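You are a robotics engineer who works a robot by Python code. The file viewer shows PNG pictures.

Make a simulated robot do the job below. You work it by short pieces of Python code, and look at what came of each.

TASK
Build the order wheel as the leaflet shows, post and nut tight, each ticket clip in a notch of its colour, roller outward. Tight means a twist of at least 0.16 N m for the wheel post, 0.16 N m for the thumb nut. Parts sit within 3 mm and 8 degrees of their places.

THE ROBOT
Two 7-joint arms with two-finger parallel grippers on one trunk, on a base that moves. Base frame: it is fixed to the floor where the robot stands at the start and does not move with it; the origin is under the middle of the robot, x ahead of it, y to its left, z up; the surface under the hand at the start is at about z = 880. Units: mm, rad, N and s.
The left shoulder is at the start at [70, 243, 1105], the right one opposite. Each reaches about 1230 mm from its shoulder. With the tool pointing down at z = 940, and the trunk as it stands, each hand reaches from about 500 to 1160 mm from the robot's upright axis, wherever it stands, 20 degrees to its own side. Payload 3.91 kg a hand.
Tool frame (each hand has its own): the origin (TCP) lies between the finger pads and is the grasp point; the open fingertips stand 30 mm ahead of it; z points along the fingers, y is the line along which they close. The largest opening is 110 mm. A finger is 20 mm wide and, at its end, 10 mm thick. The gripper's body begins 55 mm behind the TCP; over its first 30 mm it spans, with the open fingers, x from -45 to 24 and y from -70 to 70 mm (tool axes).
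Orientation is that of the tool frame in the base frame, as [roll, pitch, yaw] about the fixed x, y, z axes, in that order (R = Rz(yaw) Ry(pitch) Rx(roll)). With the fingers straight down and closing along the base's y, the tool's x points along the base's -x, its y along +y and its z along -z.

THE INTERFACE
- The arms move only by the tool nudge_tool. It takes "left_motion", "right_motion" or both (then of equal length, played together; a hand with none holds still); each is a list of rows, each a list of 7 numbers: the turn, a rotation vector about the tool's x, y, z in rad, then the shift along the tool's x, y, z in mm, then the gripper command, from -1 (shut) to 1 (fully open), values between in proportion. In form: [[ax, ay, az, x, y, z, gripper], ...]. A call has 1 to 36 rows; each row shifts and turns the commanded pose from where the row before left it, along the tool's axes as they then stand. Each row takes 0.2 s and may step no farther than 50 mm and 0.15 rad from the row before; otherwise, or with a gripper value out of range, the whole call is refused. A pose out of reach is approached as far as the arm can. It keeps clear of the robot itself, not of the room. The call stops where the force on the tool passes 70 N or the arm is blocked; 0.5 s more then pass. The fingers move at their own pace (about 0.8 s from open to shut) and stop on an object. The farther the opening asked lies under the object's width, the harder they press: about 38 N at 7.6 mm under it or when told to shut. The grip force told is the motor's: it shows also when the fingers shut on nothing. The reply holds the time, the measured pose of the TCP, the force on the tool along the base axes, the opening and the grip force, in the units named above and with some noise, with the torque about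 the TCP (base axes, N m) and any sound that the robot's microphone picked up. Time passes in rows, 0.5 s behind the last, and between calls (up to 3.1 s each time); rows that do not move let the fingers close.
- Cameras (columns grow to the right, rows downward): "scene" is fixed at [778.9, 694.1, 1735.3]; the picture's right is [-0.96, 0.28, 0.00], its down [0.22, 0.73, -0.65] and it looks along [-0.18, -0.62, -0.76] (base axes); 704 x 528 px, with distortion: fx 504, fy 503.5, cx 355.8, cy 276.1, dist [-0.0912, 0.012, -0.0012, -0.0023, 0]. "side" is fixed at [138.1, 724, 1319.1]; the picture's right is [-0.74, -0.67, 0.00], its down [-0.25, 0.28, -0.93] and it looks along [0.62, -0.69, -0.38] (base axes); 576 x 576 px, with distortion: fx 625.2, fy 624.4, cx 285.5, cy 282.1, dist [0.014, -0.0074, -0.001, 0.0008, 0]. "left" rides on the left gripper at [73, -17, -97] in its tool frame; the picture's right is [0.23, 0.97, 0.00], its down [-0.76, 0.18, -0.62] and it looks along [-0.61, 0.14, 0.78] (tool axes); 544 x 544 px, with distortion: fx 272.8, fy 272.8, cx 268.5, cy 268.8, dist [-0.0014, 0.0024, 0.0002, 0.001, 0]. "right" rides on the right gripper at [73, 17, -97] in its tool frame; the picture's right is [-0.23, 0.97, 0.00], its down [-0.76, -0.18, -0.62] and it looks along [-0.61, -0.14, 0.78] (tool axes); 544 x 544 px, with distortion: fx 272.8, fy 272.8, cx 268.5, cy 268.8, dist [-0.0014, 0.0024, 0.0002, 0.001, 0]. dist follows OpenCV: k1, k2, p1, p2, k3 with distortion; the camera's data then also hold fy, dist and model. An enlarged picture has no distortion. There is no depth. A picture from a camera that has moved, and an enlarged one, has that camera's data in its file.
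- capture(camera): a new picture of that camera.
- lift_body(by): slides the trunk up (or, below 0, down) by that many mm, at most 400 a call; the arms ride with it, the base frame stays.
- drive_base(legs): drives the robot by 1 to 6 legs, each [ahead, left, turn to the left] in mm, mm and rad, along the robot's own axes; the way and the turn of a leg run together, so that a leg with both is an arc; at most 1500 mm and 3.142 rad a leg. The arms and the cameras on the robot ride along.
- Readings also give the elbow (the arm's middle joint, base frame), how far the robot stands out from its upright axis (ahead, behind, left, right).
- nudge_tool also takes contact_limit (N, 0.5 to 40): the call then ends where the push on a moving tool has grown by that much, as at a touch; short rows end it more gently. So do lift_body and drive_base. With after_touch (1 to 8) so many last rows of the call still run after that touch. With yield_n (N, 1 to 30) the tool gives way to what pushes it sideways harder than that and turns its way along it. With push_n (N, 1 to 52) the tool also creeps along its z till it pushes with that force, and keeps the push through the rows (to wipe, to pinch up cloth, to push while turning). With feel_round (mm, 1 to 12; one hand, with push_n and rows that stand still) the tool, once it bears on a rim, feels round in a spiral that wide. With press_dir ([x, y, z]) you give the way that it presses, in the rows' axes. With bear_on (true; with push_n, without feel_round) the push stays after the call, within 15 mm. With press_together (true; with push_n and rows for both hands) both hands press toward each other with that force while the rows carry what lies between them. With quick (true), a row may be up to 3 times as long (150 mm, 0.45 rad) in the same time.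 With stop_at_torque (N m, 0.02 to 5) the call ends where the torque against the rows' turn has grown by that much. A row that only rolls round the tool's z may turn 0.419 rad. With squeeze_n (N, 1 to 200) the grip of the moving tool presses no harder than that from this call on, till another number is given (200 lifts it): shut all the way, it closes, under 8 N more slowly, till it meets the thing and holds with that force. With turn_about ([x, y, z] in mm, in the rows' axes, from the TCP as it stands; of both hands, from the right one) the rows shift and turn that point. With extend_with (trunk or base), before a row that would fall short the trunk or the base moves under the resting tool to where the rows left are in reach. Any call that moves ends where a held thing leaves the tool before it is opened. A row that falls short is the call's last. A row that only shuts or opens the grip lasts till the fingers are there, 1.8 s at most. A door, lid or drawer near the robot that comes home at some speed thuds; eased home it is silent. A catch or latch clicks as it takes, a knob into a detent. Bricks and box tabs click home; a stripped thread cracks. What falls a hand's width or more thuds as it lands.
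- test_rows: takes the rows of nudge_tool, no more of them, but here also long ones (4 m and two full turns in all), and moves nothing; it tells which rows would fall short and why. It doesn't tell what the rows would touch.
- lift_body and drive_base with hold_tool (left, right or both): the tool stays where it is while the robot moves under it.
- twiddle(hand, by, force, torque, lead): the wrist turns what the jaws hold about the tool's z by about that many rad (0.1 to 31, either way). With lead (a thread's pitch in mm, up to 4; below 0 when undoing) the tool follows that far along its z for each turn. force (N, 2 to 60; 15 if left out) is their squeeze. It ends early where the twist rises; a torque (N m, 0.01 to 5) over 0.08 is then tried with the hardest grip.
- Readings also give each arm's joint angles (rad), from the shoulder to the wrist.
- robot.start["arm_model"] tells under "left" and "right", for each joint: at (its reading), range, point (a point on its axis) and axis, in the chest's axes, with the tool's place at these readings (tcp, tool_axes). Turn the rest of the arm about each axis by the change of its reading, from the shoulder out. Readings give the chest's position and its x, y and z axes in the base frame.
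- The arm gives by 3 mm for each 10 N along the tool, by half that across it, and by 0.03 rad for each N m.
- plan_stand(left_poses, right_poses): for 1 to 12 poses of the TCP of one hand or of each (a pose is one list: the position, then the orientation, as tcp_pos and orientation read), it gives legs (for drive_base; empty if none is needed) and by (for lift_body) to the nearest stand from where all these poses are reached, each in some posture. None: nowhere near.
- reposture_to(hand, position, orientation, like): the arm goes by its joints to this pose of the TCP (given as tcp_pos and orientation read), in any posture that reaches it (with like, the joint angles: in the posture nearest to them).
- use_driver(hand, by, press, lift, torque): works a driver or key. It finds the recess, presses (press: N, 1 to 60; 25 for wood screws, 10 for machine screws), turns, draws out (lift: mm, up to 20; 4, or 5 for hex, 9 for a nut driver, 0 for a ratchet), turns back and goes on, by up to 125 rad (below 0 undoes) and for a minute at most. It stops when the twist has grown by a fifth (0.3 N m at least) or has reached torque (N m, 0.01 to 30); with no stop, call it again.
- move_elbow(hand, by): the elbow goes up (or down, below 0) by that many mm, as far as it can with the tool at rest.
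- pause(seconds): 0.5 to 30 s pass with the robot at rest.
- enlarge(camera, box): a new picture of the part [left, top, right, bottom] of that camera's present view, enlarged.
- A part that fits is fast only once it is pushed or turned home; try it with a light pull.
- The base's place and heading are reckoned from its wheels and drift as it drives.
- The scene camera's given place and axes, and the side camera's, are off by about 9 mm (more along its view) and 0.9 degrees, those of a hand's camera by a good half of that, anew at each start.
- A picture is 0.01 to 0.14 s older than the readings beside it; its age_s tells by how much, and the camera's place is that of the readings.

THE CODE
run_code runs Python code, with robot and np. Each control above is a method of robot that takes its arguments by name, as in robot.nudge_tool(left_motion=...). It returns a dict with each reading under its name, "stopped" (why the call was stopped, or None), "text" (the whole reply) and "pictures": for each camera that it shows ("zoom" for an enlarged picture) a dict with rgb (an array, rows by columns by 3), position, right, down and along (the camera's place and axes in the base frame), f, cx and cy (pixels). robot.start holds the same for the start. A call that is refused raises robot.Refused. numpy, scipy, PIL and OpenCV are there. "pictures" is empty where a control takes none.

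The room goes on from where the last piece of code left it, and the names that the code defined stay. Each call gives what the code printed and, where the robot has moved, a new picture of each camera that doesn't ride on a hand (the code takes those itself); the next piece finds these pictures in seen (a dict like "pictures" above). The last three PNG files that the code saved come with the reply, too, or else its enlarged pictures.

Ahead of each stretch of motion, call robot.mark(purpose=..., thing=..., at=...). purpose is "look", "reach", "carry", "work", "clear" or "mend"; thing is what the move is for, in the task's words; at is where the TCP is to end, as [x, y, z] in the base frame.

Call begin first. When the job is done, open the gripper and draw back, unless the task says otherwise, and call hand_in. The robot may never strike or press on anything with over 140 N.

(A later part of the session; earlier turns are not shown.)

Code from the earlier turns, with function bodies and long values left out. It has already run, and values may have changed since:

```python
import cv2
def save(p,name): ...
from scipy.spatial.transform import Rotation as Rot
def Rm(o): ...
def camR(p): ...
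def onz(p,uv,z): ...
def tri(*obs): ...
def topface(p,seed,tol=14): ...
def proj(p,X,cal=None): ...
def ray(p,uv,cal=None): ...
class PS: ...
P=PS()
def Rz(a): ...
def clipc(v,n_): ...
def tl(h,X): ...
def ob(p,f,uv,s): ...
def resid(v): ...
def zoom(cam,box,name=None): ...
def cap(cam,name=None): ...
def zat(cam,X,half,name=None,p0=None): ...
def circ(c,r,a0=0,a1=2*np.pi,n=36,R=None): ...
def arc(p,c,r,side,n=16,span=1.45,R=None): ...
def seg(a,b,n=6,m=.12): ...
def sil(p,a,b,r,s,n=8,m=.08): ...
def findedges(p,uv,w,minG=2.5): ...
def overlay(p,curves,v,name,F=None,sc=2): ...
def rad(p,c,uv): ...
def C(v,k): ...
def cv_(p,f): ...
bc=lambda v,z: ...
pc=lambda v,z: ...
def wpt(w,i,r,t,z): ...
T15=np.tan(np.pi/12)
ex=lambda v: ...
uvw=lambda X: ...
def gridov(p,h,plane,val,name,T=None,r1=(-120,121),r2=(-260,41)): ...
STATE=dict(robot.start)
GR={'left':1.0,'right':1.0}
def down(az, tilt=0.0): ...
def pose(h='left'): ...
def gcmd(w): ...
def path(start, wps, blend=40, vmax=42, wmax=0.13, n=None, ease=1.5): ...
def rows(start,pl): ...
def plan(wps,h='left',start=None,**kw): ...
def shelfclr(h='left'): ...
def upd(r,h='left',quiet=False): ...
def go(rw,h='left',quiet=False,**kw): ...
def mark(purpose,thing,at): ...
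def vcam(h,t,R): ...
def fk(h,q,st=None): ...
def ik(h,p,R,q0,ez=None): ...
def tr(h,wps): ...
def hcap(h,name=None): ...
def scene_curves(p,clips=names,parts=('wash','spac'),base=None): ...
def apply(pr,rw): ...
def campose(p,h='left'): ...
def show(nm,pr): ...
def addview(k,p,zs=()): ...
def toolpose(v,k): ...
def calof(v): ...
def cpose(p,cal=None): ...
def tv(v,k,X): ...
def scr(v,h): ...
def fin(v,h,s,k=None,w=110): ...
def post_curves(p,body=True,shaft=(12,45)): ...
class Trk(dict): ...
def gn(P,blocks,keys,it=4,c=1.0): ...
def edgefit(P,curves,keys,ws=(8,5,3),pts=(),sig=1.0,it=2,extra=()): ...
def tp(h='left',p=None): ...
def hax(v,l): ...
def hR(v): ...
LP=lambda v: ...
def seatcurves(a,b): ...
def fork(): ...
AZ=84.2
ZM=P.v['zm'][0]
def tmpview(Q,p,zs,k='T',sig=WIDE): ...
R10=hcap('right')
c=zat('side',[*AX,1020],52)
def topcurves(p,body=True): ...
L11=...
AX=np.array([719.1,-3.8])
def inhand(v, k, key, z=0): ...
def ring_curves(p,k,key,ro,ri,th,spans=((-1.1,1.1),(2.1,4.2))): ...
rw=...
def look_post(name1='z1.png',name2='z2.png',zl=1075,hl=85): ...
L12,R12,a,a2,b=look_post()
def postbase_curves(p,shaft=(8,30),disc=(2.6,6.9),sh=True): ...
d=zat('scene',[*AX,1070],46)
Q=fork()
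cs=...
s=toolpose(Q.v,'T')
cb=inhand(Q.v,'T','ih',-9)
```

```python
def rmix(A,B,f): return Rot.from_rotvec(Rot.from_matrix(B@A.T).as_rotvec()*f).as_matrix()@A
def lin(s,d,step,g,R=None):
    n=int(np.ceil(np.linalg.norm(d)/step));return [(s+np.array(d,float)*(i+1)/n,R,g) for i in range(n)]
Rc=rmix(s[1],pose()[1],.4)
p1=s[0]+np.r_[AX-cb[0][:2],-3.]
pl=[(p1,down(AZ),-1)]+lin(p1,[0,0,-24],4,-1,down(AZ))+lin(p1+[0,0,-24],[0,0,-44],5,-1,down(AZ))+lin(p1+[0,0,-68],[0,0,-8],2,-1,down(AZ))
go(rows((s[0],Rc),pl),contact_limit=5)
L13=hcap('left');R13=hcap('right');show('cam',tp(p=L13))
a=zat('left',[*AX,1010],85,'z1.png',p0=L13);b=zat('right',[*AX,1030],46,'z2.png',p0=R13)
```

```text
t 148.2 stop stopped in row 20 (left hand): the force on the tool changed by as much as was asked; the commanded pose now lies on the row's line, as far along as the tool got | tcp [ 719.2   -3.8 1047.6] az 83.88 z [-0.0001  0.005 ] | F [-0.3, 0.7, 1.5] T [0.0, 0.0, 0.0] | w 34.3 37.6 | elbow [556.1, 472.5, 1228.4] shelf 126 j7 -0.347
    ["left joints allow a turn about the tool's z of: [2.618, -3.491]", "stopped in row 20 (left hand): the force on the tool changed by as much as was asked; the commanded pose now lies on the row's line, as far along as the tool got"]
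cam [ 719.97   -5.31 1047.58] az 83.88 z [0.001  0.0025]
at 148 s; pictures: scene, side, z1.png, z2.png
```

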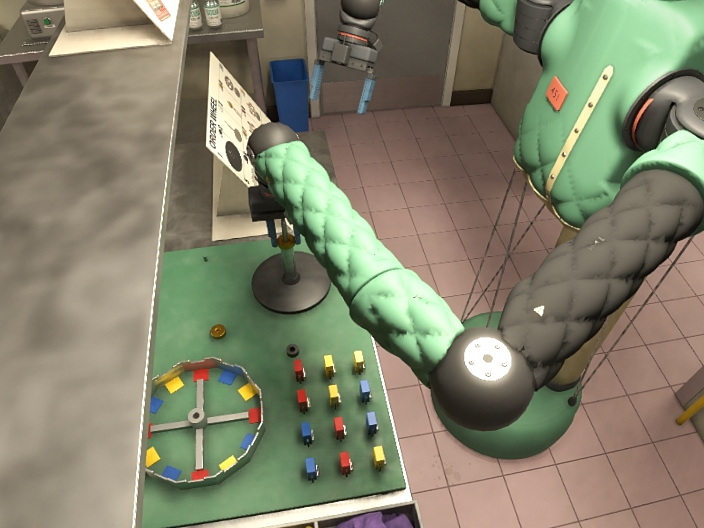

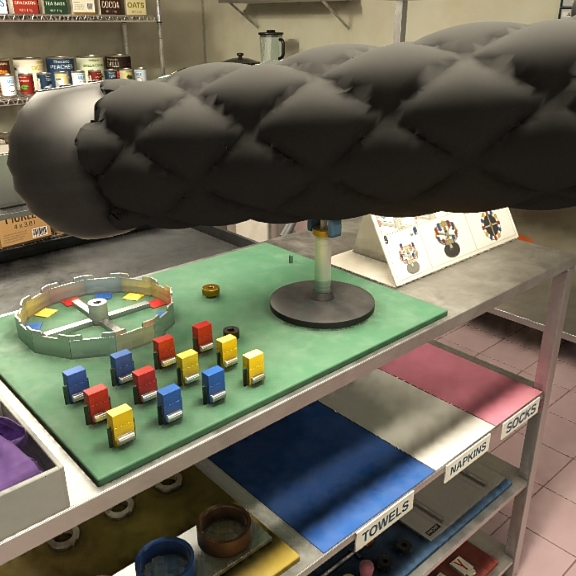

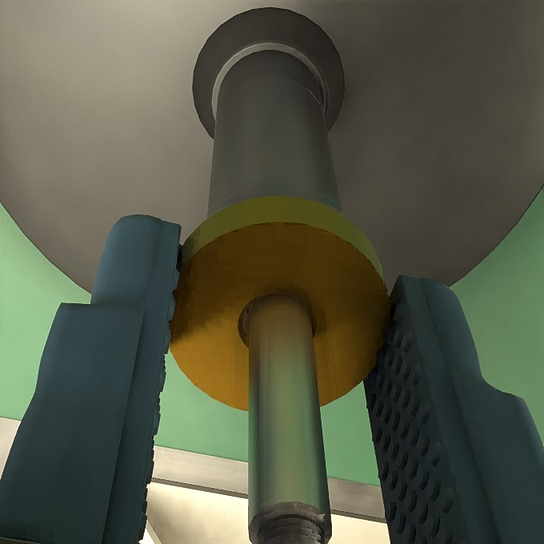

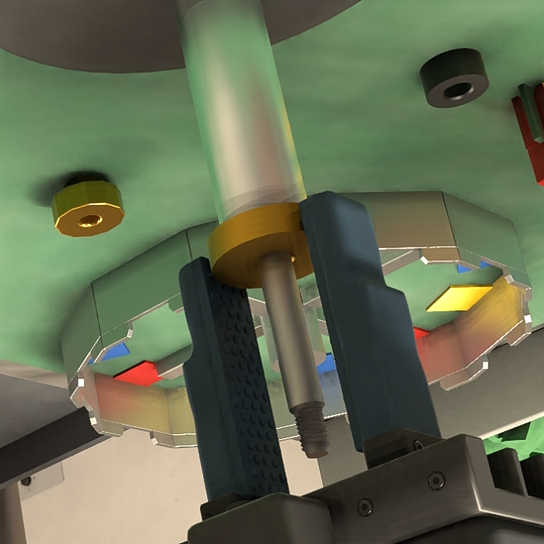

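```python
Q=fork();tmpview(Q,L13,[a]);Q.add('ih',[0.15,-.2,22.8,0,0],[.3,.3,.5,.02,.02])
cs=postbase_curves(a,shaft=(22,52),disc=(3.3,6.1),sh=False)+ring_curves(a,'T','ih',17.95,0,9,((-1.1,1.1),(1.9,2.5),(3.8,4.3)))
print(edgefit(Q,cs,['vT','ih'],(12,8,5,3)));s=toolpose(Q.v,'T');show('true',s);print(inhand(Q.v,'T','ih',-9)[0])
RC=rmix(down(AZ),rmix(s[1],pose()[1],.4),.4)   # estimate of the commanded orientation
WH=P.v['wheel'][:2].copy();print(P.v['wheel'])
mark('clear','washer',s[0]+[4,40,5])
go([[0,0,0,0,0,0,gcmd(48)]],quiet=True)
mark('reach','wheel',(*WH,ZM+41))
e=down(AZ)[:,0]
rw=plan([(s[0]+e*55+[0,0,3],down(AZ),gcmd(48)),((*(WH-[25,30]),1000),down(AZ),gcmd(44)),((*WH,975),down(AZ),gcmd(44)),((*WH,ZM+41),down(AZ),gcmd(44))],start=(s[0],RC),blend=[25,40,20],vmax=38,ease=2.5)
print(len(rw),robot.test_rows(left_motion=rw)['text'])
go(rw)
L14=hcap('left','z2.png');show('cam',tp(p=L14));a=zat('left',[*WH,915],80,'z1.png',p0=L14)
```

```text
(0.16193756120281505, 111)
true [ 718.99   -4.84 1048.05] az 83.88 z [0.0026 0.0036]
[ 718.9207   -4.6389 1015.9803]
[938.6717 269.673   -0.0995 112.3012   3.     919.7178 925.8393  13.9447   5.5648]
14 every row is in reach
t 152.3 stop None | tcp [940.5 269.6 933.1] az 84.22 z [-0.0005  0.0011] | F [0.6, -0.8, 0.7] T [-0.02, -0.03, -0.01] | w 44.4 0.0 | elbow [513.1, 535.5, 1197.6] shelf 174 j7 -1.031
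    ["left joints allow a turn about the tool's z of: [1.92, -4.014]"]
cam [940.38 270.36 932.95] az 84.24 z [ 0.0005 -0.0026]
at 152 s; pictures: scene, side, z2.png, z1.png
```

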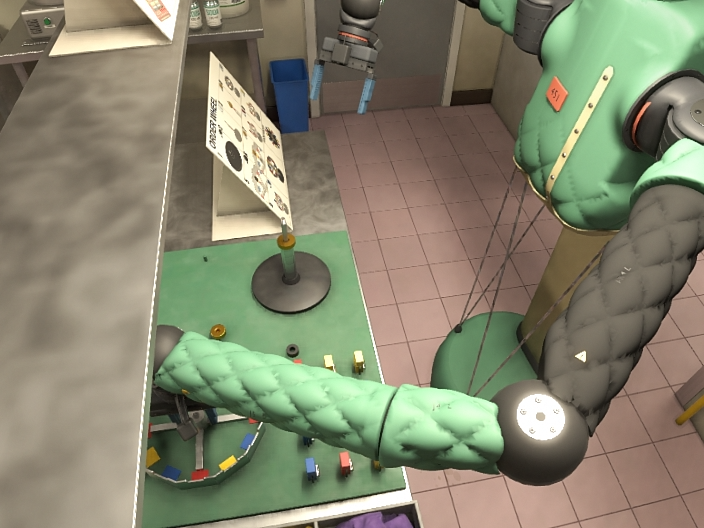

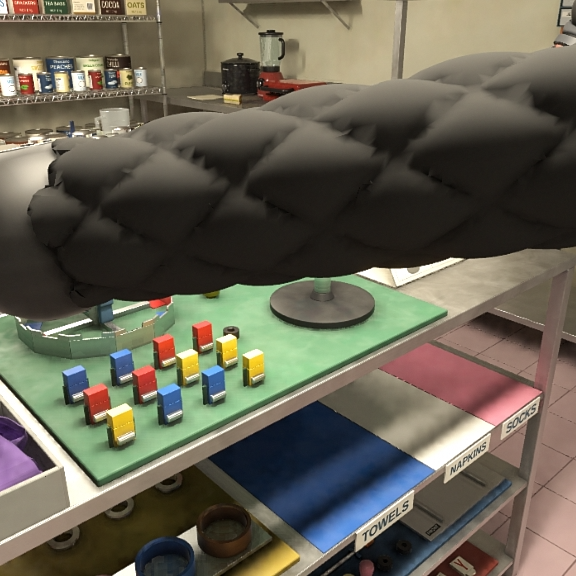

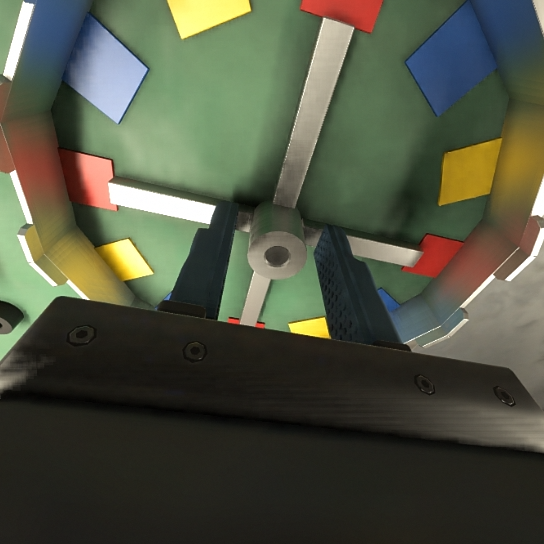

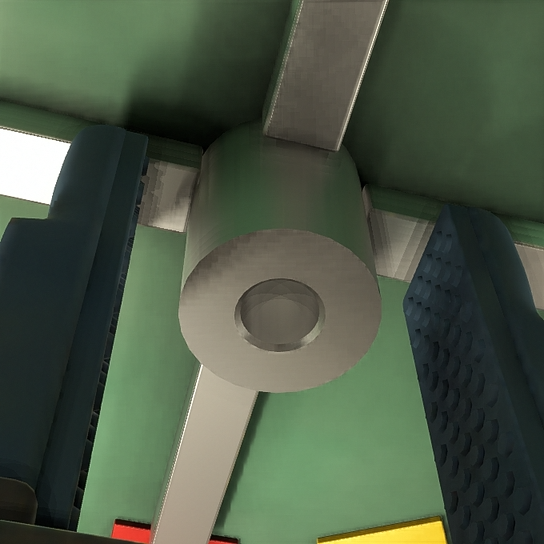

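```python
n1=zoom('left',[0,100,200,300],'z1.png');n2=zoom('left',[384,200,544,360],'z2.png')
Q=fork();tmpview(Q,L14,[a,n1,n2],sig=[1.5,1.5,1,.003,.003,.003])
hubtop=lambda v:np.r_[v['wheel'][:2],v['wheel'][6]]
cs=[(a,lambda v:circ(hubtop(v),v['wheel'][7],n=40)),(a,lambda v:circ(hubtop(v),6.2,n=20))]
for s_ in (-1,1): cs.append((a,lambda v,s_=s_:sil(a,hubtop(v)-[0,0,22],hubtop(v),v['wheel'][7],s_,8)))
print(edgefit(Q,cs,['vT'],(14,8,4,3)));s=toolpose(Q.v,'T');show('true',s);print(Q.v['vT'],s[1].T@(hubtop(Q.v)-s[0]))
w=P.v['wheel']
for p,ii in ((n1,(5,6,7)),(n2,(0,11,1))):
    for i in ii:
        for r_ in (w[3],w[3]-3): cs.append((p,lambda v,i=i,r_=r_:seg(wpt(v['wheel'],i,r_,-13,v['wheel'][5]),wpt(v['wheel'],i,r_,13,v['wheel'][5]),5,0)))
        cs.append((p,lambda v,i=i:seg(wpt(v['wheel'],i,w[3]-3,(w[3]-3)*T15,v['zm'][0]),wpt(v['wheel'],i,w[3]-3,(w[3]-3)*T15,v['wheel'][5]+6),8,0)))
overlay(n1,cs,Q.v,'z1.png');overlay(n2,cs,Q.v,'z2.png');overlay(a,cs,Q.v,'z3.png',sc=1)
```

```text
(0.24617510333308767, 74)
true [939.62 270.48 933.4 ] az 84.22 z [ 0.0006 -0.0021]
[ 0.0429 -0.7662 -0.4482 -0.      0.0005  0.0002] [-0.8813 -0.8737  7.5625]
at 152 s; pictures: z1.png, z2.png, z3.png
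```

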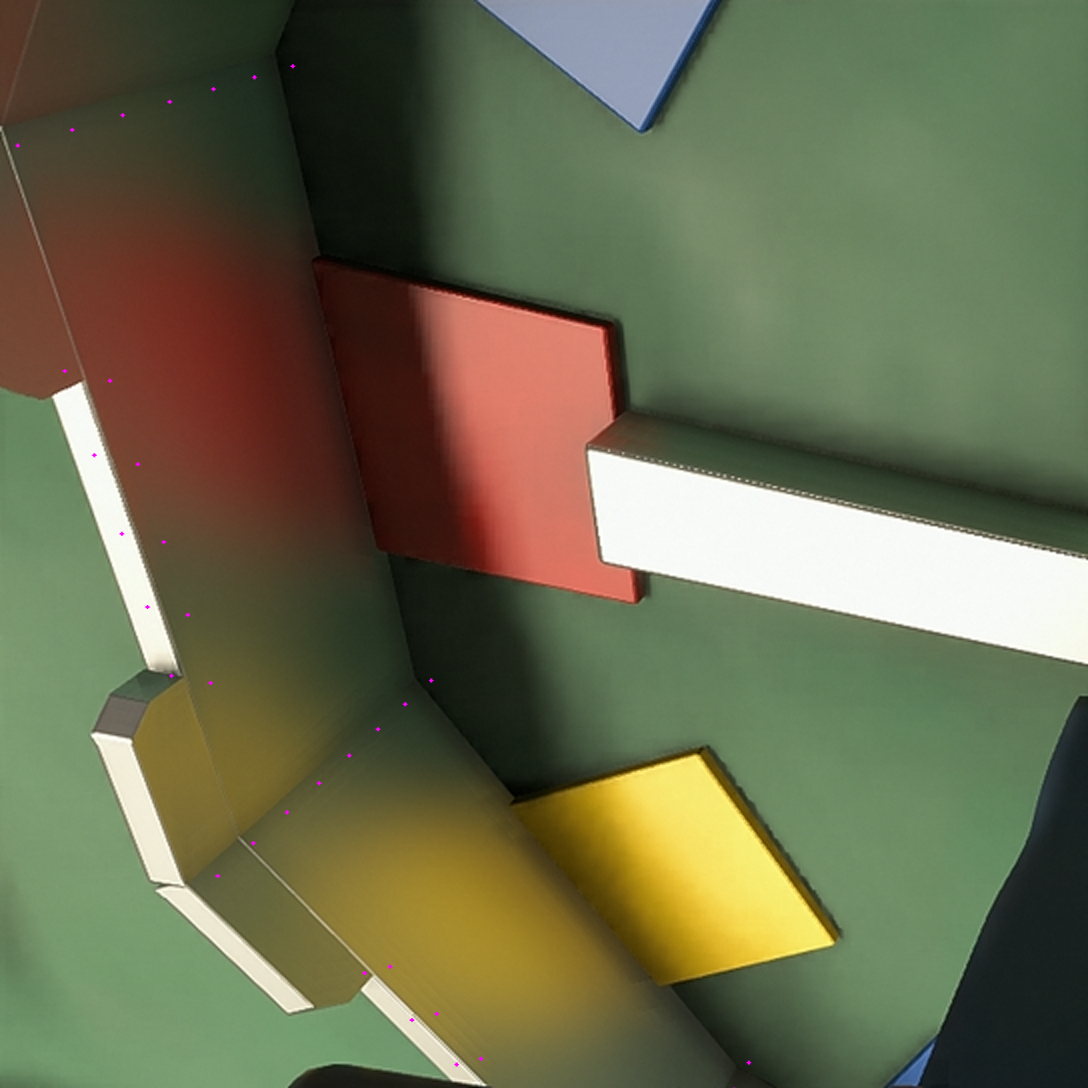

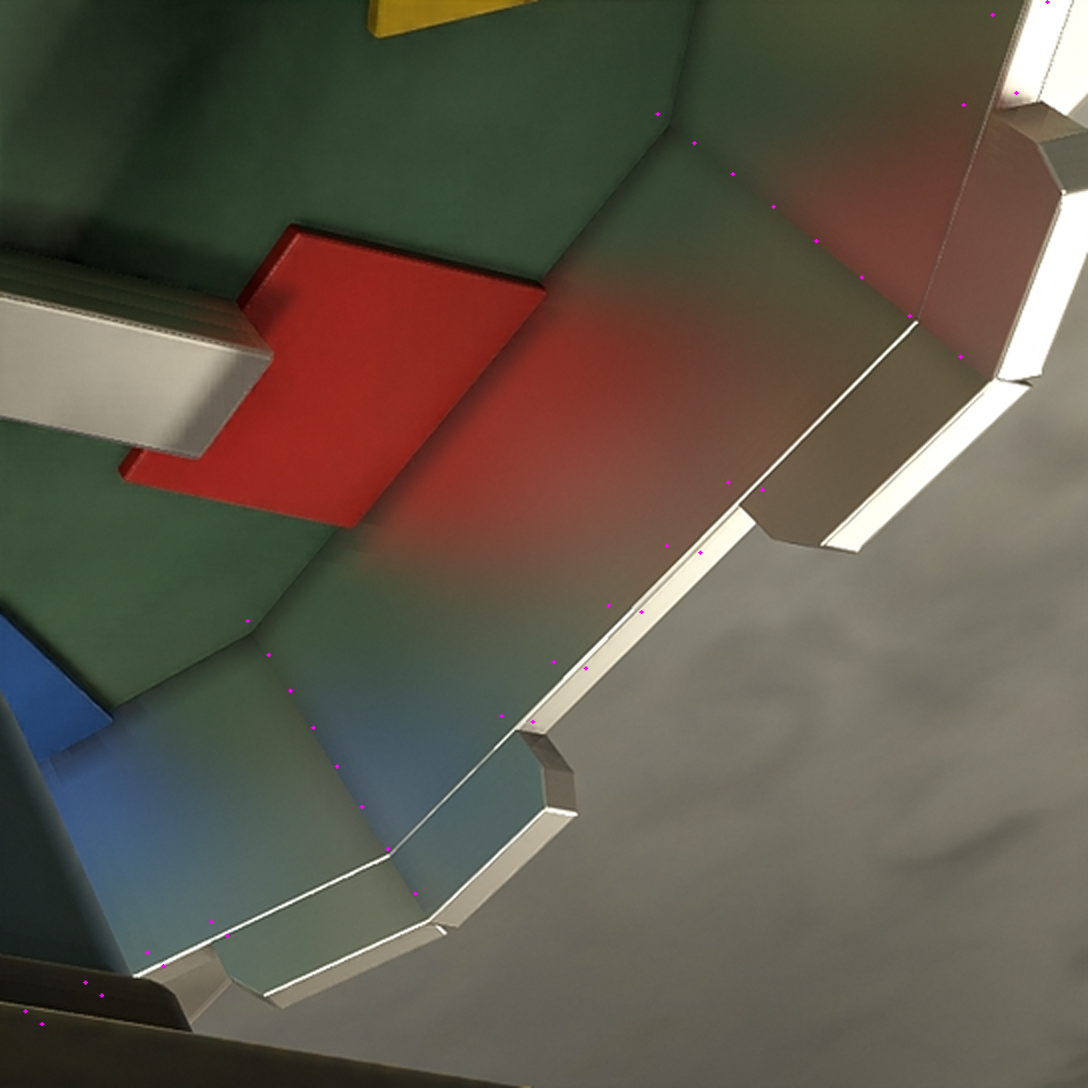

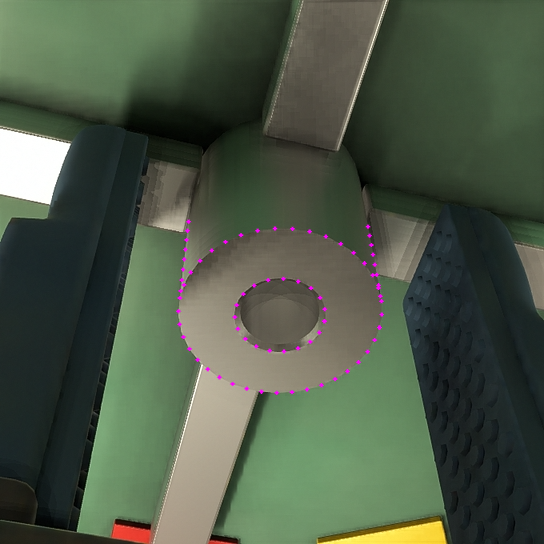

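```python
Q.add('rim',[111,2.4,12.5,28.3,7,15.5],[3,1,3,2,3,3]) # inner apothem, thickness, half notch, notch floor over the bottom, tooth height, half notch at the top
def rp(v,i,r,t,z): return wpt(v['wheel'],i,v['rim'][0]+r,t,v['zm'][0]+z)
def np_(v,i,sg):
    a,th,hw,zn,zt,ht=v['rim'];return np.array([rp(v,i,0,sg*hw,zn),rp(v,i,0,sg*a*T15,zn),rp(v,i,0,sg*a*T15,0),rp(v,i,0,sg*a*T15,zn+zt),rp(v,i,0,sg*ht,zn+zt),rp(v,i,th,sg*hw,zn)])
h2=lambda l:(np.array(l,float).reshape(-1,2)+.5)/2-.5
pts=[(n1,lambda v:np_(v,6,-1)[:3],h2([83,381,0,128,276,55]),2),(n1,lambda v:np_(v,6,1),h2([180,676,240,838,414,679,184,882,132,737,148,670]),2),
     (n2,lambda v:np_(v,0,1)[:5],h2([741,505,917,322,669,130,996,378,822,544]),2),(n2,lambda v:np_(v,0,-1),h2([522,729,389,856,252,634,429,920,546,810,545,734]),2)]
Q.pr['wheel']=(P.v['wheel'].copy(),np.array([.01,.01,.01,1,1,1,.5,.1,1]))
print(edgefit(Q,cs[:4],['vT','rim','wheel'],(4,4,3),pts,it=4));print(Q.v['rim'],Q.sd['rim'],Q.v['wheel'],Q.v['vT'])
print([np.abs(proj(p,f(Q.v),Q.v)-uv).max().round(1) for p,f,uv,s_ in pts])
s=toolpose(Q.v,'T');show('true',s);print(s[1].T@(hubtop(Q.v)-s[0]))
P.add('rim',Q.v['rim'],[.3]*6)
```

```text
(0.24805628080561984, 115)
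[110.1548   2.6135  12.519   28.7428   6.8672  14.6387] [0.4096 0.1408 0.0907 0.1787 0.1164 0.1192] [938.6717 269.673   -0.1046 112.3012   3.     919.7178 925.2962  13.9094   5.5648] [-0.0949 -0.7279  0.2638  0.0001  0.0032 -0.    ]
[np.float64(0.9), np.float64(2.2), np.float64(3.4), np.float64(2.2)]
true [939.65 270.33 932.69] az 84.24 z [0.0008 0.0006]
[-0.7617 -0.9122  7.3917]
at 152 s; pictures: none, as the robot has not moved
```

```python
RC=rmix(down(AZ),rmix(s[1],pose()[1],.4),.3)
go([[0,0,0,-.8,-.9,0,gcmd(36)],[0,0,0,0,0,0,-1]])
if 24<STATE['left_grip_width']<30:
    mark('carry','wheel',(*AX,1066))
    p0=np.r_[WH,s[0][2]]
    rw=plan([((*WH,995),down(AZ),-1),((810,238,1045),down(AZ),-1),((742,175,1141),down(AZ),-1),((*AX,1141),down(AZ),-1),((*AX,1133),down(AZ),-1)],start=(p0,RC),blend=[35,50,25,8],vmax=32,ease=3)
    pl=path((p0,RC,-1),[((*WH,995),down(AZ),-1),((810,238,1045),down(AZ),-1),((742,175,1141),down(AZ),-1),((*AX,1141),down(AZ),-1),((*AX,1133),down(AZ),-1)],blend=[35,50,25,8],vmax=32,ease=3)
    print([(int(np.linalg.norm(q[0][:2]-AX)),int(q[0][2]-41),int(uvw(q[0])[0])) for q in pl])
    print(len(rw),robot.test_rows(left_motion=rw)['text'])
```

```text
t 154.0 stop None | tcp [938.6 270.1 932.1] az 84.22 z [-0.0023  0.0032] | F [0.0, -0.9, -1.0] T [0.02, 0.0, 0.0] | w 26.4 37.7 | elbow [513.1, 535.5, 1197.6] shelf 175 j7 -1.026
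    ["left joints allow a turn about the tool's z of: [1.92, -4.014]"]
[(350, 896, 906), (350, 912, 906), (348, 938, 903), (332, 962, 883), (310, 974, 856), (289, 985, 828), (269, 998, 801), (249, 1015, 778), (230, 1036, 760), (211, 1059, 746), (193, 1082, 731), (169, 1098, 721), (137, 1100, 719), (105, 1100, 718), (74, 1100, 717), (42, 1100, 716), (16, 1100, 716), (1, 1097, 715), (0, 1092, 715)]
19 every row is in reach
at 154 s; pictures: scene, side
```

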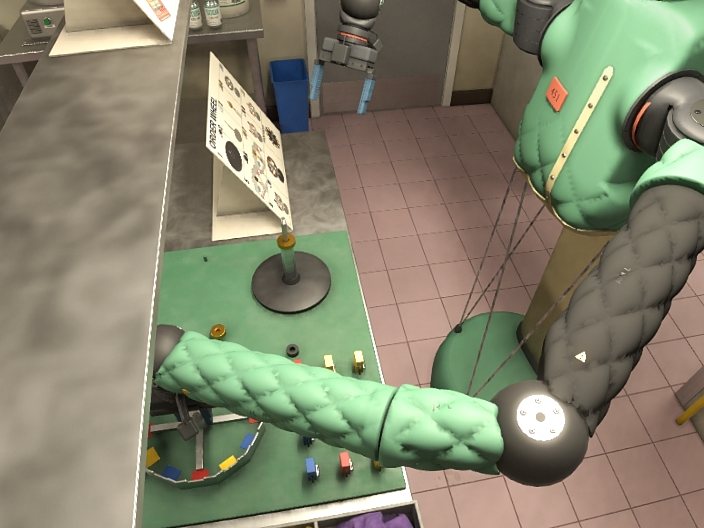

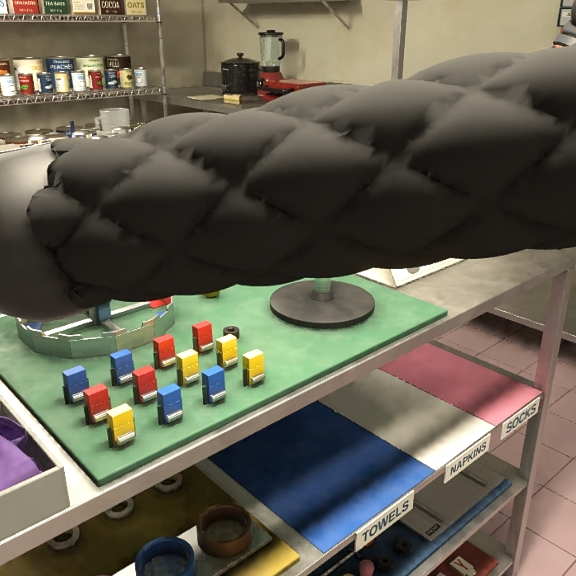

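```python
go(rw)
L15=hcap('left','z3.png');R15=hcap('right');show('cam',tp(p=L15))
a=zat('left',[*AX,1085],90,'z1.png',p0=L15);a2=zat('left',[*AX,960],85,p0=L15);b=zat('right',[*AX,1070],70,'z2.png',p0=R15);d=zat('scene',[*AX,1070],60)
```

```text
t 158.1 stop None | tcp [ 718.3   -4.9 1135.1] az 84.22 z [-0.0023  0.0032] | F [0.3, 0.5, -3.9] T [-0.01, 0.03, -0.04] | w 26.4 38.2 | elbow [561.3, 474.9, 1274.8] shelf 78 j7 -0.328
    ["left joints allow a turn about the tool's z of: [2.618, -3.316]"]
cam [ 718.03   -4.44 1134.05] az 84.34 z [-0.0024  0.0024]
at 158 s; pictures: scene, side, z3.png, z1.png, z2.png
```

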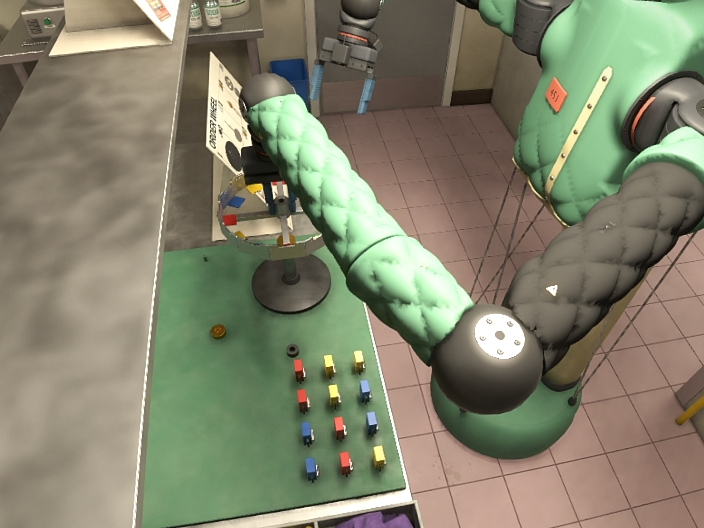

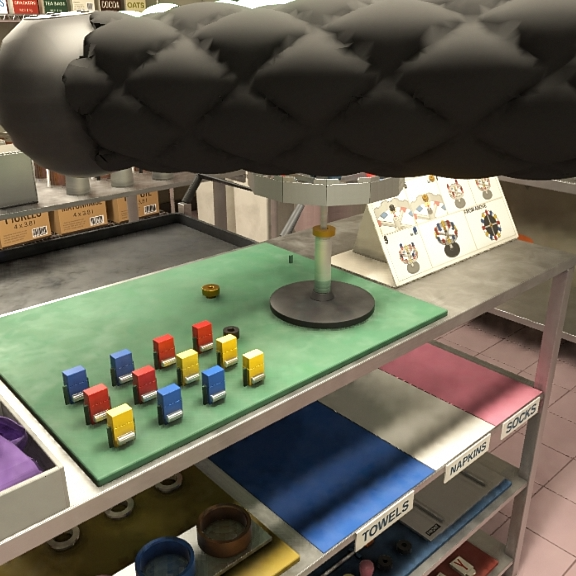

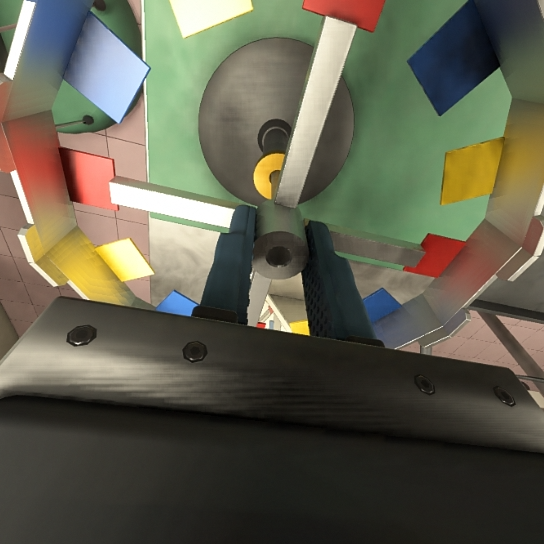

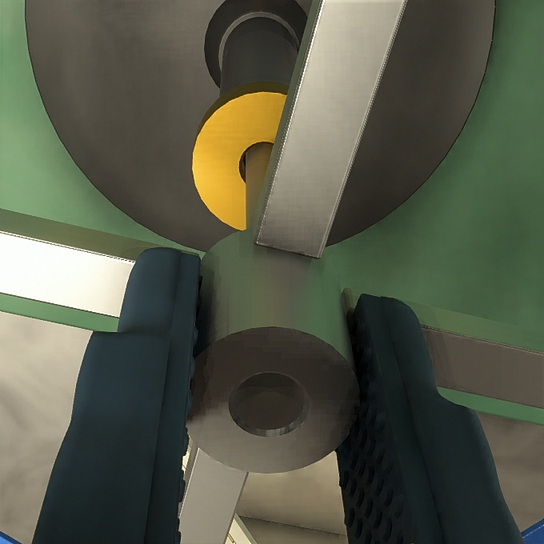

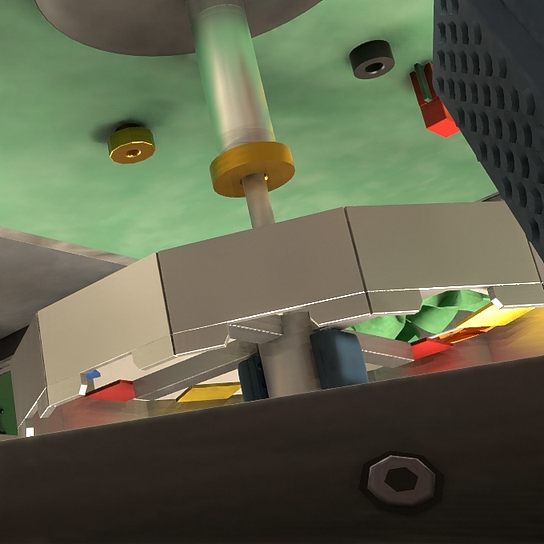

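```python
def WR(v): w=v['wp'];return cv2.Rodrigues(np.array([w[3],w[4],0.]))[0]@Rz(w[5])
def wq(v,i,r,t,z): 
    a=i*np.pi/6;return v['wp'][:3]+WR(v)@np.array([r*np.cos(a)-t*np.sin(a),r*np.sin(a)+t*np.cos(a),z])
def outer_curves(p,v0,minc=.25,top=False):
    cs=[];o=cpose(p,v0)[0];ro=lambda v:v['rim'][0]+v['rim'][1];face=[]
    for i in range(12):
        c=wq(v0,i,ro(v0),0,10);n=wq(v0,i,ro(v0)+1,0,10)-c;d=o-c;d[2]=0;face.append(n@d/np.linalg.norm(d)>minc)
    for i in range(12):
        if face[i]:
            cs.append((p,lambda v,i=i:seg(wq(v,i,ro(v),-27,0),wq(v,i,ro(v),27,0),8)))
            if face[(i+1)%12]: cs.append((p,lambda v,i=i:seg(wq(v,i,ro(v)-.15,ro(v)*T15,0),wq(v,i,ro(v)-.15,ro(v)*T15,v['rim'][3]),7)))
    return cs
def washer_curves(p,sp=(0,2*np.pi)): return [(p,lambda v:circ(np.r_[v['wz'][:3]],17.95,*sp,24))]
P.add('wz',[719.0,-4.2,1025.5],[.4,.4,.7]);P.add('hh',[34.],[.5])
c=zoom('side',[235,130,415,310])
Q=fork();tmpview(Q,L15,[a,a2]);tmpview(Q,R15,[b],'TR');Q.add('wp',[718,-4.4,1093,0,0,-.103],[3,3,3,.03,.03,.03])
cs=[(a2,lambda v:circ(bc(v,v['base'][3]),v['base'][2],1.6,4.2,30)),(a2,lambda v:circ(bc(v,v['base'][3]),v['base'][2],-.9,.6,20)),(a2,lambda v:circ(bc(v,v['bz'][0]),v['boss'][0],1.0,3.0,14))]+washer_curves(a,(1.4,4.2))
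cs+=[(a,lambda v:circ(wq(v,0,0,0,v['hh'][0]),13.93,n=36,R=WR(v))),(a,lambda v:circ(wq(v,0,0,0,v['hh'][0]),6.2,n=20,R=WR(v)))]
cs+=outer_curves(b,Q.v)+outer_curves(c,Q.v)+outer_curves(d,Q.v)+washer_curves(b)+washer_curves(c)
for s_ in (-1,1): cs.append((b,lambda v,s_=s_:sil(b,hax(v,5),hax(v,LP(v)-10),v['post'][2],s_,10)))
cs+=[(b,lambda v:circ(bc(v,v['base'][3]),v['base'][2],-.6,.5,14)),(b,lambda v:circ(C(v,'spac'),v['spac'][3],n=16)),(b,lambda v:arc(b,C(v,'nut'),v['nut'][3],'far',10))]
print(edgefit(Q,cs,['vT','vTR','wp','wz'],(12,8,5)));Q.pr['rim']=(P.v['rim'].copy(),np.array([1,.01,.01,.01,.01,.01]))
print(edgefit(Q,cs,['vT','vTR','wp','wz','rim','hh'],(4,3)));s=toolpose(Q.v,'T');show('true',s)
for k in ('vT','vTR','wp','wz','rim','hh'): print(k,Q.v[k],Q.sd[k])
print('hubtop',wq(Q.v,0,0,0,34),'in tool',s[1].T@(wq(Q.v,0,0,0,34)-s[0]),s[1].T@(wq(Q.v,0,0,0,0)-s[0]))
overlay(a,cs,Q.v,'z1.png',sc=1);overlay(b,cs,Q.v,'z2.png',sc=1);overlay(c,cs,Q.v,'z3.png',sc=1)
```

```text
(0.2565960205577842, 392)
(0.23941584182519315, 389)
true [ 718.14   -3.03 1134.33] az 84.28 z [ 0.0003 -0.    ]
vT [ 1.4146 -0.0222 -0.2757 -0.0029 -0.0022  0.0009] [0.166  0.1166 0.2091 0.0005 0.0008 0.003 ]
vTR [-0.1849 -0.5002  0.2309  0.002   0.0008  0.0011] [0.4571 0.3537 0.4978 0.0008 0.0007 0.0011]
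wp [ 717.7926   -3.365  1093.2566    0.0002    0.0024   -0.0999] [0.1115 0.1576 0.1404 0.0014 0.0013 0.0011]
wz [ 718.9489   -3.8584 1025.4961] [0.0896 0.1174 0.1064]
rim [110.2656   2.6136  12.519   28.7428   6.8672  14.6387] [0.1024 0.01   0.01   0.01   0.01   0.01  ]
hh [34.0605] [0.2782]
hubtop [ 717.8742   -3.3717 1127.2565] in tool [-0.3693 -0.2335  7.0714] [-0.371  -0.3258 41.0713]
at 158 s; pictures: z1.png, z2.png, z3.png
```

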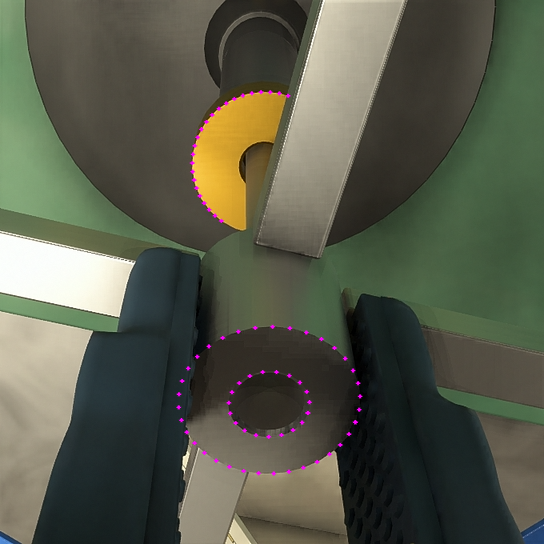

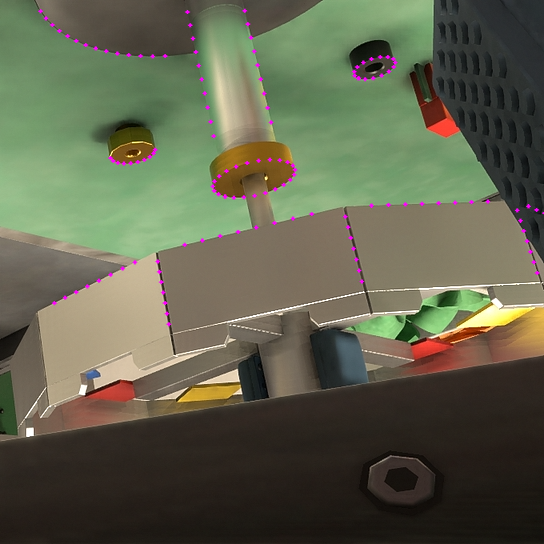

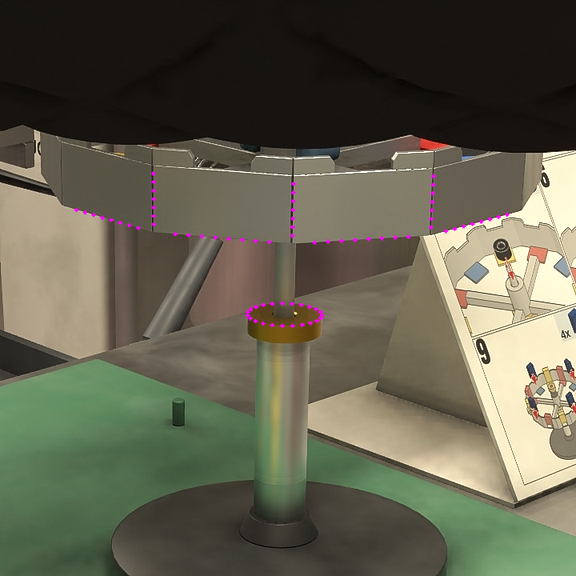

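```python
for k in ('wz','rim','hh'): P.v[k]=Q.v[k].copy()
AX=np.array([719.05,-3.82])
RC=rmix(down(AZ),rmix(s[1],pose()[1],.3),.3)
p1=s[0]+np.r_[AX-Q.v['wp'][:2],-4.]
pl=[(p1,down(AZ),-1)]+lin(p1,[0,0,-24],4,-1,down(AZ))+lin(p1+[0,0,-24],[0,0,-36],5,-1,down(AZ))+lin(p1+[0,0,-60],[0,0,-8],2,-1,down(AZ))
go(rows((s[0],RC),pl),contact_limit=7)
L16=hcap('left');R16=hcap('right');show('cam',tp(p=L16))
a=zat('left',[*AX,1030],90,'z1.png',p0=L16);b=zat('right',[*AX,1030],80,'z2.png',p0=R16);c=zoom('side',[235,150,415,330],'z3.png')
```

```text
t 162.3 stop stopped in row 19 (left hand): the force on the tool changed by as much as was asked; the commanded pose now lies on the row's line, as far along as the tool got | tcp [ 720.7   -4.6 1066.5] az 84.22 z [-0.0023  0.0032] | F [-2.7, 1.8, -2.0] T [-0.01, -0.01, 0.01] | w 26.4 38.0 | elbow [556.2, 476.5, 1241.9] shelf 111 j7 -0.342
    ["left joints allow a turn about the tool's z of: [2.618, -3.491]", "stopped in row 19 (left hand): the force on the tool changed by as much as was asked; the commanded pose now lies on the row's line, as far along as the tool got"]
cam [ 720.19   -4.06 1065.53] az 84.23 z [-0.0004  0.0003]
at 162 s; pictures: scene, side, z1.png, z2.png, z3.png
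```

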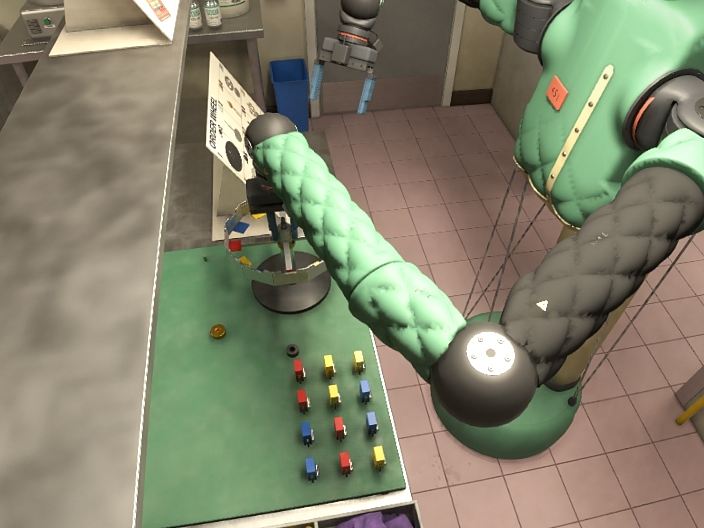

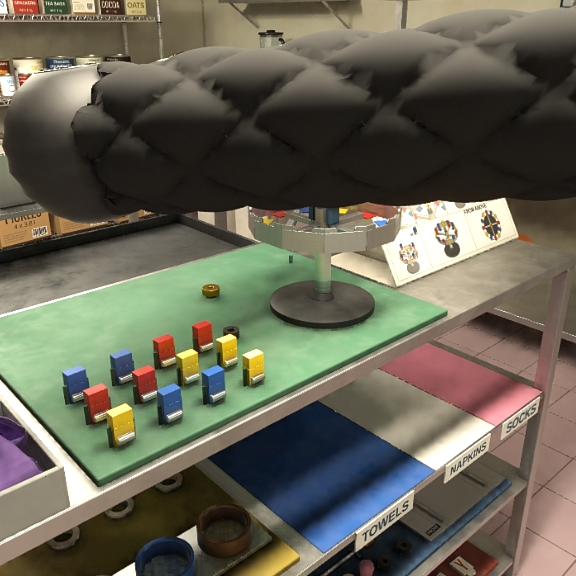

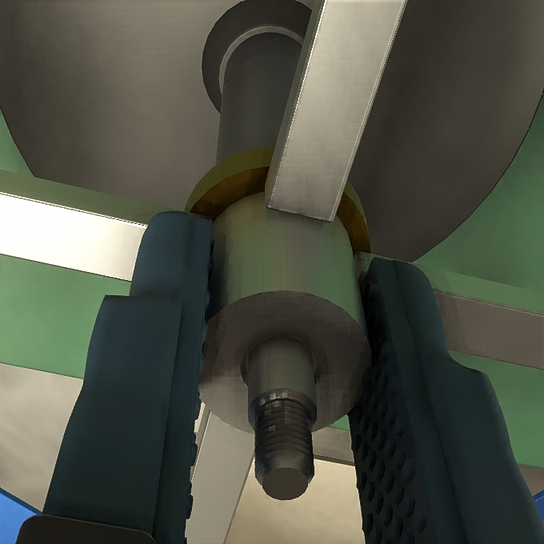

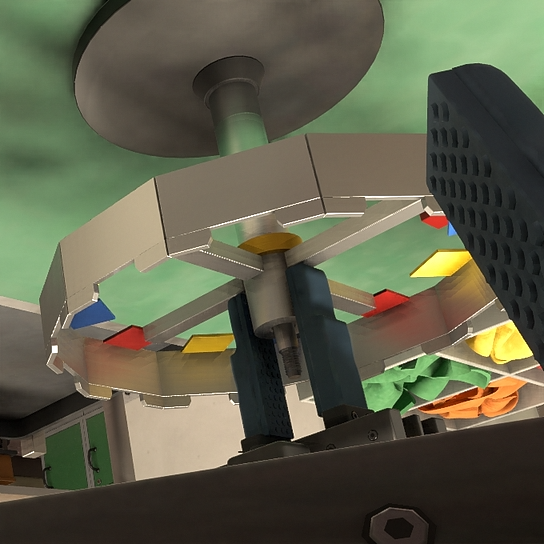

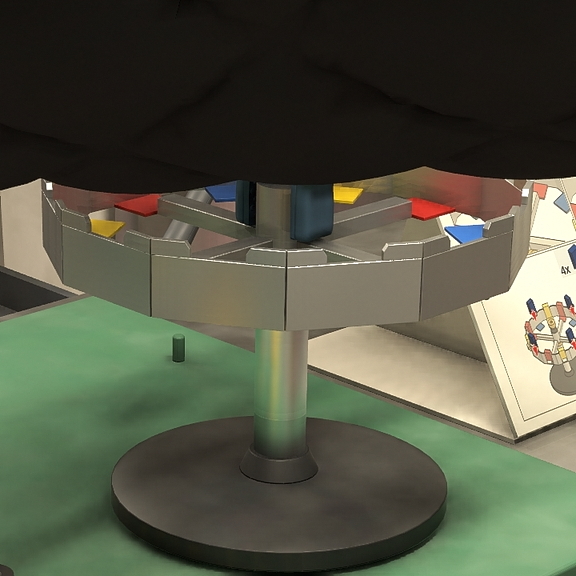

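```python
s=(np.array([719.6,-3.7,1066.2]),None);RC=rmix(down(AZ),rmix(tp(p=L16)[1],pose()[1],.4),.3)
SP=P.v['spac'][:2].copy();e=down(AZ)[:,0];SPG=SP+3*e[:2];print(SP,SPG)
mark('clear','wheel',s[0]+[0,0,40])
go([[0,0,0,0,0,0,gcmd(42)]],quiet=True)
mark('reach','spacer',(*SPG,923.7))
wps=[(s[0]+[0,0,44],down(AZ),gcmd(42)),((*(SPG+e[:2]*22),1110),down(AZ),gcmd(40)),((*(SPG+e[:2]*4),1000),down(AZ),gcmd(40)),((*SPG,960),down(AZ),gcmd(40)),((*SPG,923.7),down(AZ),gcmd(40))]
pl=path((s[0],RC,GR['left']),wps,blend=[20,32,20,15],vmax=36,ease=2.5)
print([(int(np.linalg.norm(q[0][:2]-AX)),int(q[0][2])) for q in pl])
rw=rows((s[0],RC),pl);print(len(rw),robot.test_rows(left_motion=rw)['text'])
```

```text
[751.8321 167.1043] [752.1353 170.089 ]
[(0, 1073), (0, 1094), (27, 1110), (62, 1110), (97, 1110), (132, 1110), (168, 1109), (194, 1091), (190, 1056), (184, 1021), (179, 987), (177, 951), (177, 930), (177, 923)]
14 every row is in reach
at 163 s; pictures: scene, side
```

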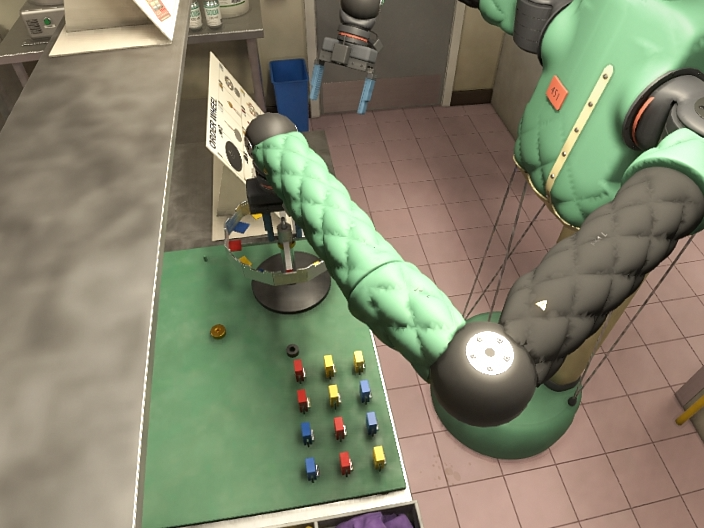

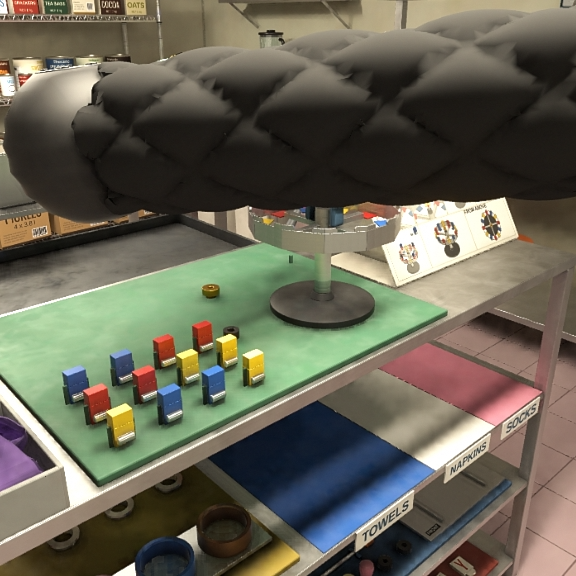

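```python
go(rw)
L17=hcap('left');show('cam',tp(p=L17))
a=zat('left',[*SP,900],70,'z1.png',p0=L17)
Q=fork();tmpview(Q,L17,[a])
cs=[(a,lambda v:circ(C(v,'spac'),v['spac'][3],n=40)),(a,lambda v:arc(a,np.r_[v['spac'][:2],v['zm']],v['spac'][3],'near',12,1.0))]
print(edgefit(Q,cs,['vT'],(12,6,3)));s=toolpose(Q.v,'T');show('true',s);print(Q.v['vT'],s[1].T@(C(Q.v,'spac')-s[0]))
overlay(a,cs,Q.v,'z1.png',sc=1)
c=zoom('side',[235,150,415,330],'z3.png')
```

```text
t 166.1 stop None | tcp [753.2 169.9 923.4] az 84.17 z [-0.0026  0.0003] | F [-0.4, 0.6, -0.1] T [0.01, -0.04, 0.01] | w 40.3 0.1 | elbow [472.3, 585.0, 1185.3] shelf 223 j7 -0.609
    ["left joints allow a turn about the tool's z of: [2.269, -3.665]"]
cam [753.23 169.3  922.61] az 84.18 z [-0.0024 -0.001 ]
(0.26751276481990993, 51)
true [752.41 169.15 923.  ] az 84.18 z [-0.002  -0.0029]
[-0.2249 -0.7991 -0.3877 -0.0005 -0.0018  0.0001] [-2.037  -0.334  19.7855]
at 166 s; pictures: scene, side, z1.png, z3.png
```

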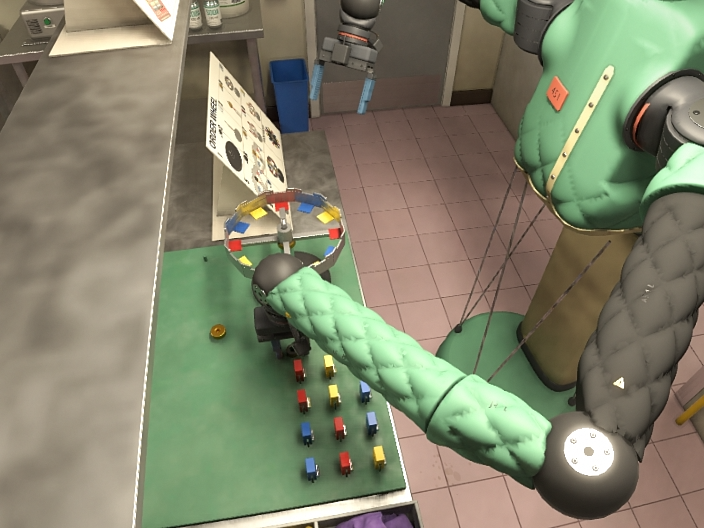

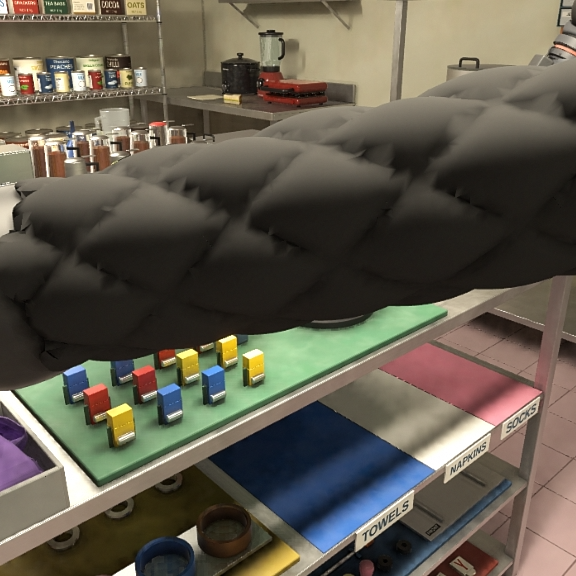

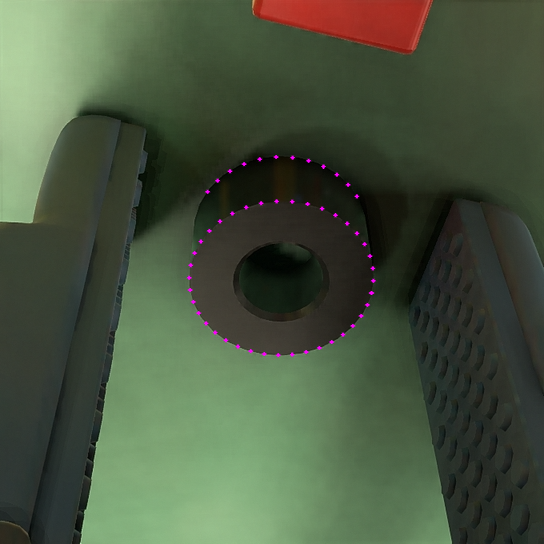

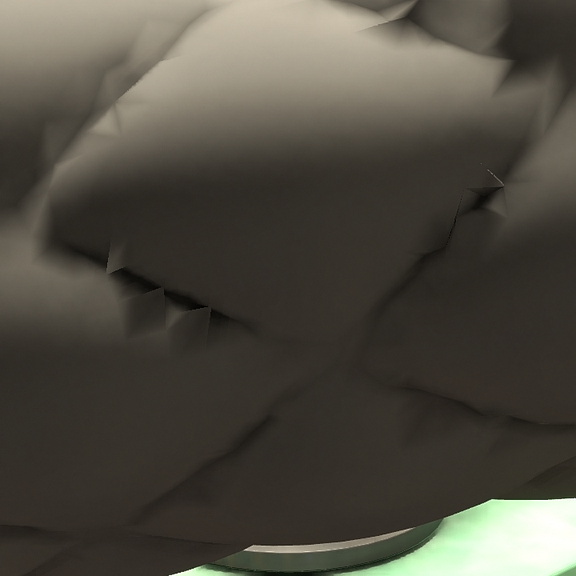

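```python
RC=rmix(down(AZ),rmix(s[1],pose()[1],.3),.3)
go([[0,0,0,0,-.3,0,gcmd(32)],[0,0,0,0,0,0,-1]])
if 20<STATE['left_grip_width']<26:
    T_=AX+2.05*e[:2]
    mark('carry','spacer',(*T_,1091))
    p0=s[0]+s[1]@[0,-.3,0]
    wps=[((*p0[:2],960),down(AZ),-1),((*(SPG+e[:2]*6),1000),down(AZ),-1),((*(SPG+e[:2]*14),1129),down(AZ),-1),((*T_,1129),down(AZ),-1),((*T_,1122),down(AZ),-1)]
    rw=plan(wps,start=(p0,RC),blend=[15,20,40,7],vmax=36,ease=2.5)
    go(rw)
    L18=hcap('left');R18=hcap('right');show('cam',tp(p=L18))
    a=zat('left',[*AX,1075],85,'z1.png',p0=L18);a2=zat('left',[*AX,960],85,p0=L18);b=zat('right',[*AX,1065],46,'z2.png',p0=R18);d=zat('scene',[*AX,1070],46,'z3.png')
```

```text
t 167.3 stop None | tcp [753.1 167.8 924.1] az 84.05 z [-0.0002  0.002 ] | F [0.4, -0.1, -0.2] T [0.02, 0.01, 0.03] | w 21.9 37.9 | elbow [472.3, 585.0, 1185.3] shelf 222 j7 -0.607
    ["left joints allow a turn about the tool's z of: [2.269, -3.665]"]
t 170.5 stop None | tcp [ 719.4   -3.  1122. ] az 84.28 z [-0.0003  0.003 ] | F [-0.5, 0.4, 0.4] T [-0.03, 0.01, -0.02] | w 21.9 37.6 | elbow [558.6, 478.0, 1264.1] shelf 82 j7 -0.333
    ["left joints allow a turn about the tool's z of: [2.618, -3.316]"]
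cam [ 719.96   -1.38 1121.62] az 84.20 z [-0.0002 -0.0008]
at 171 s; pictures: scene, side, z1.png, z2.png, z3.png
```

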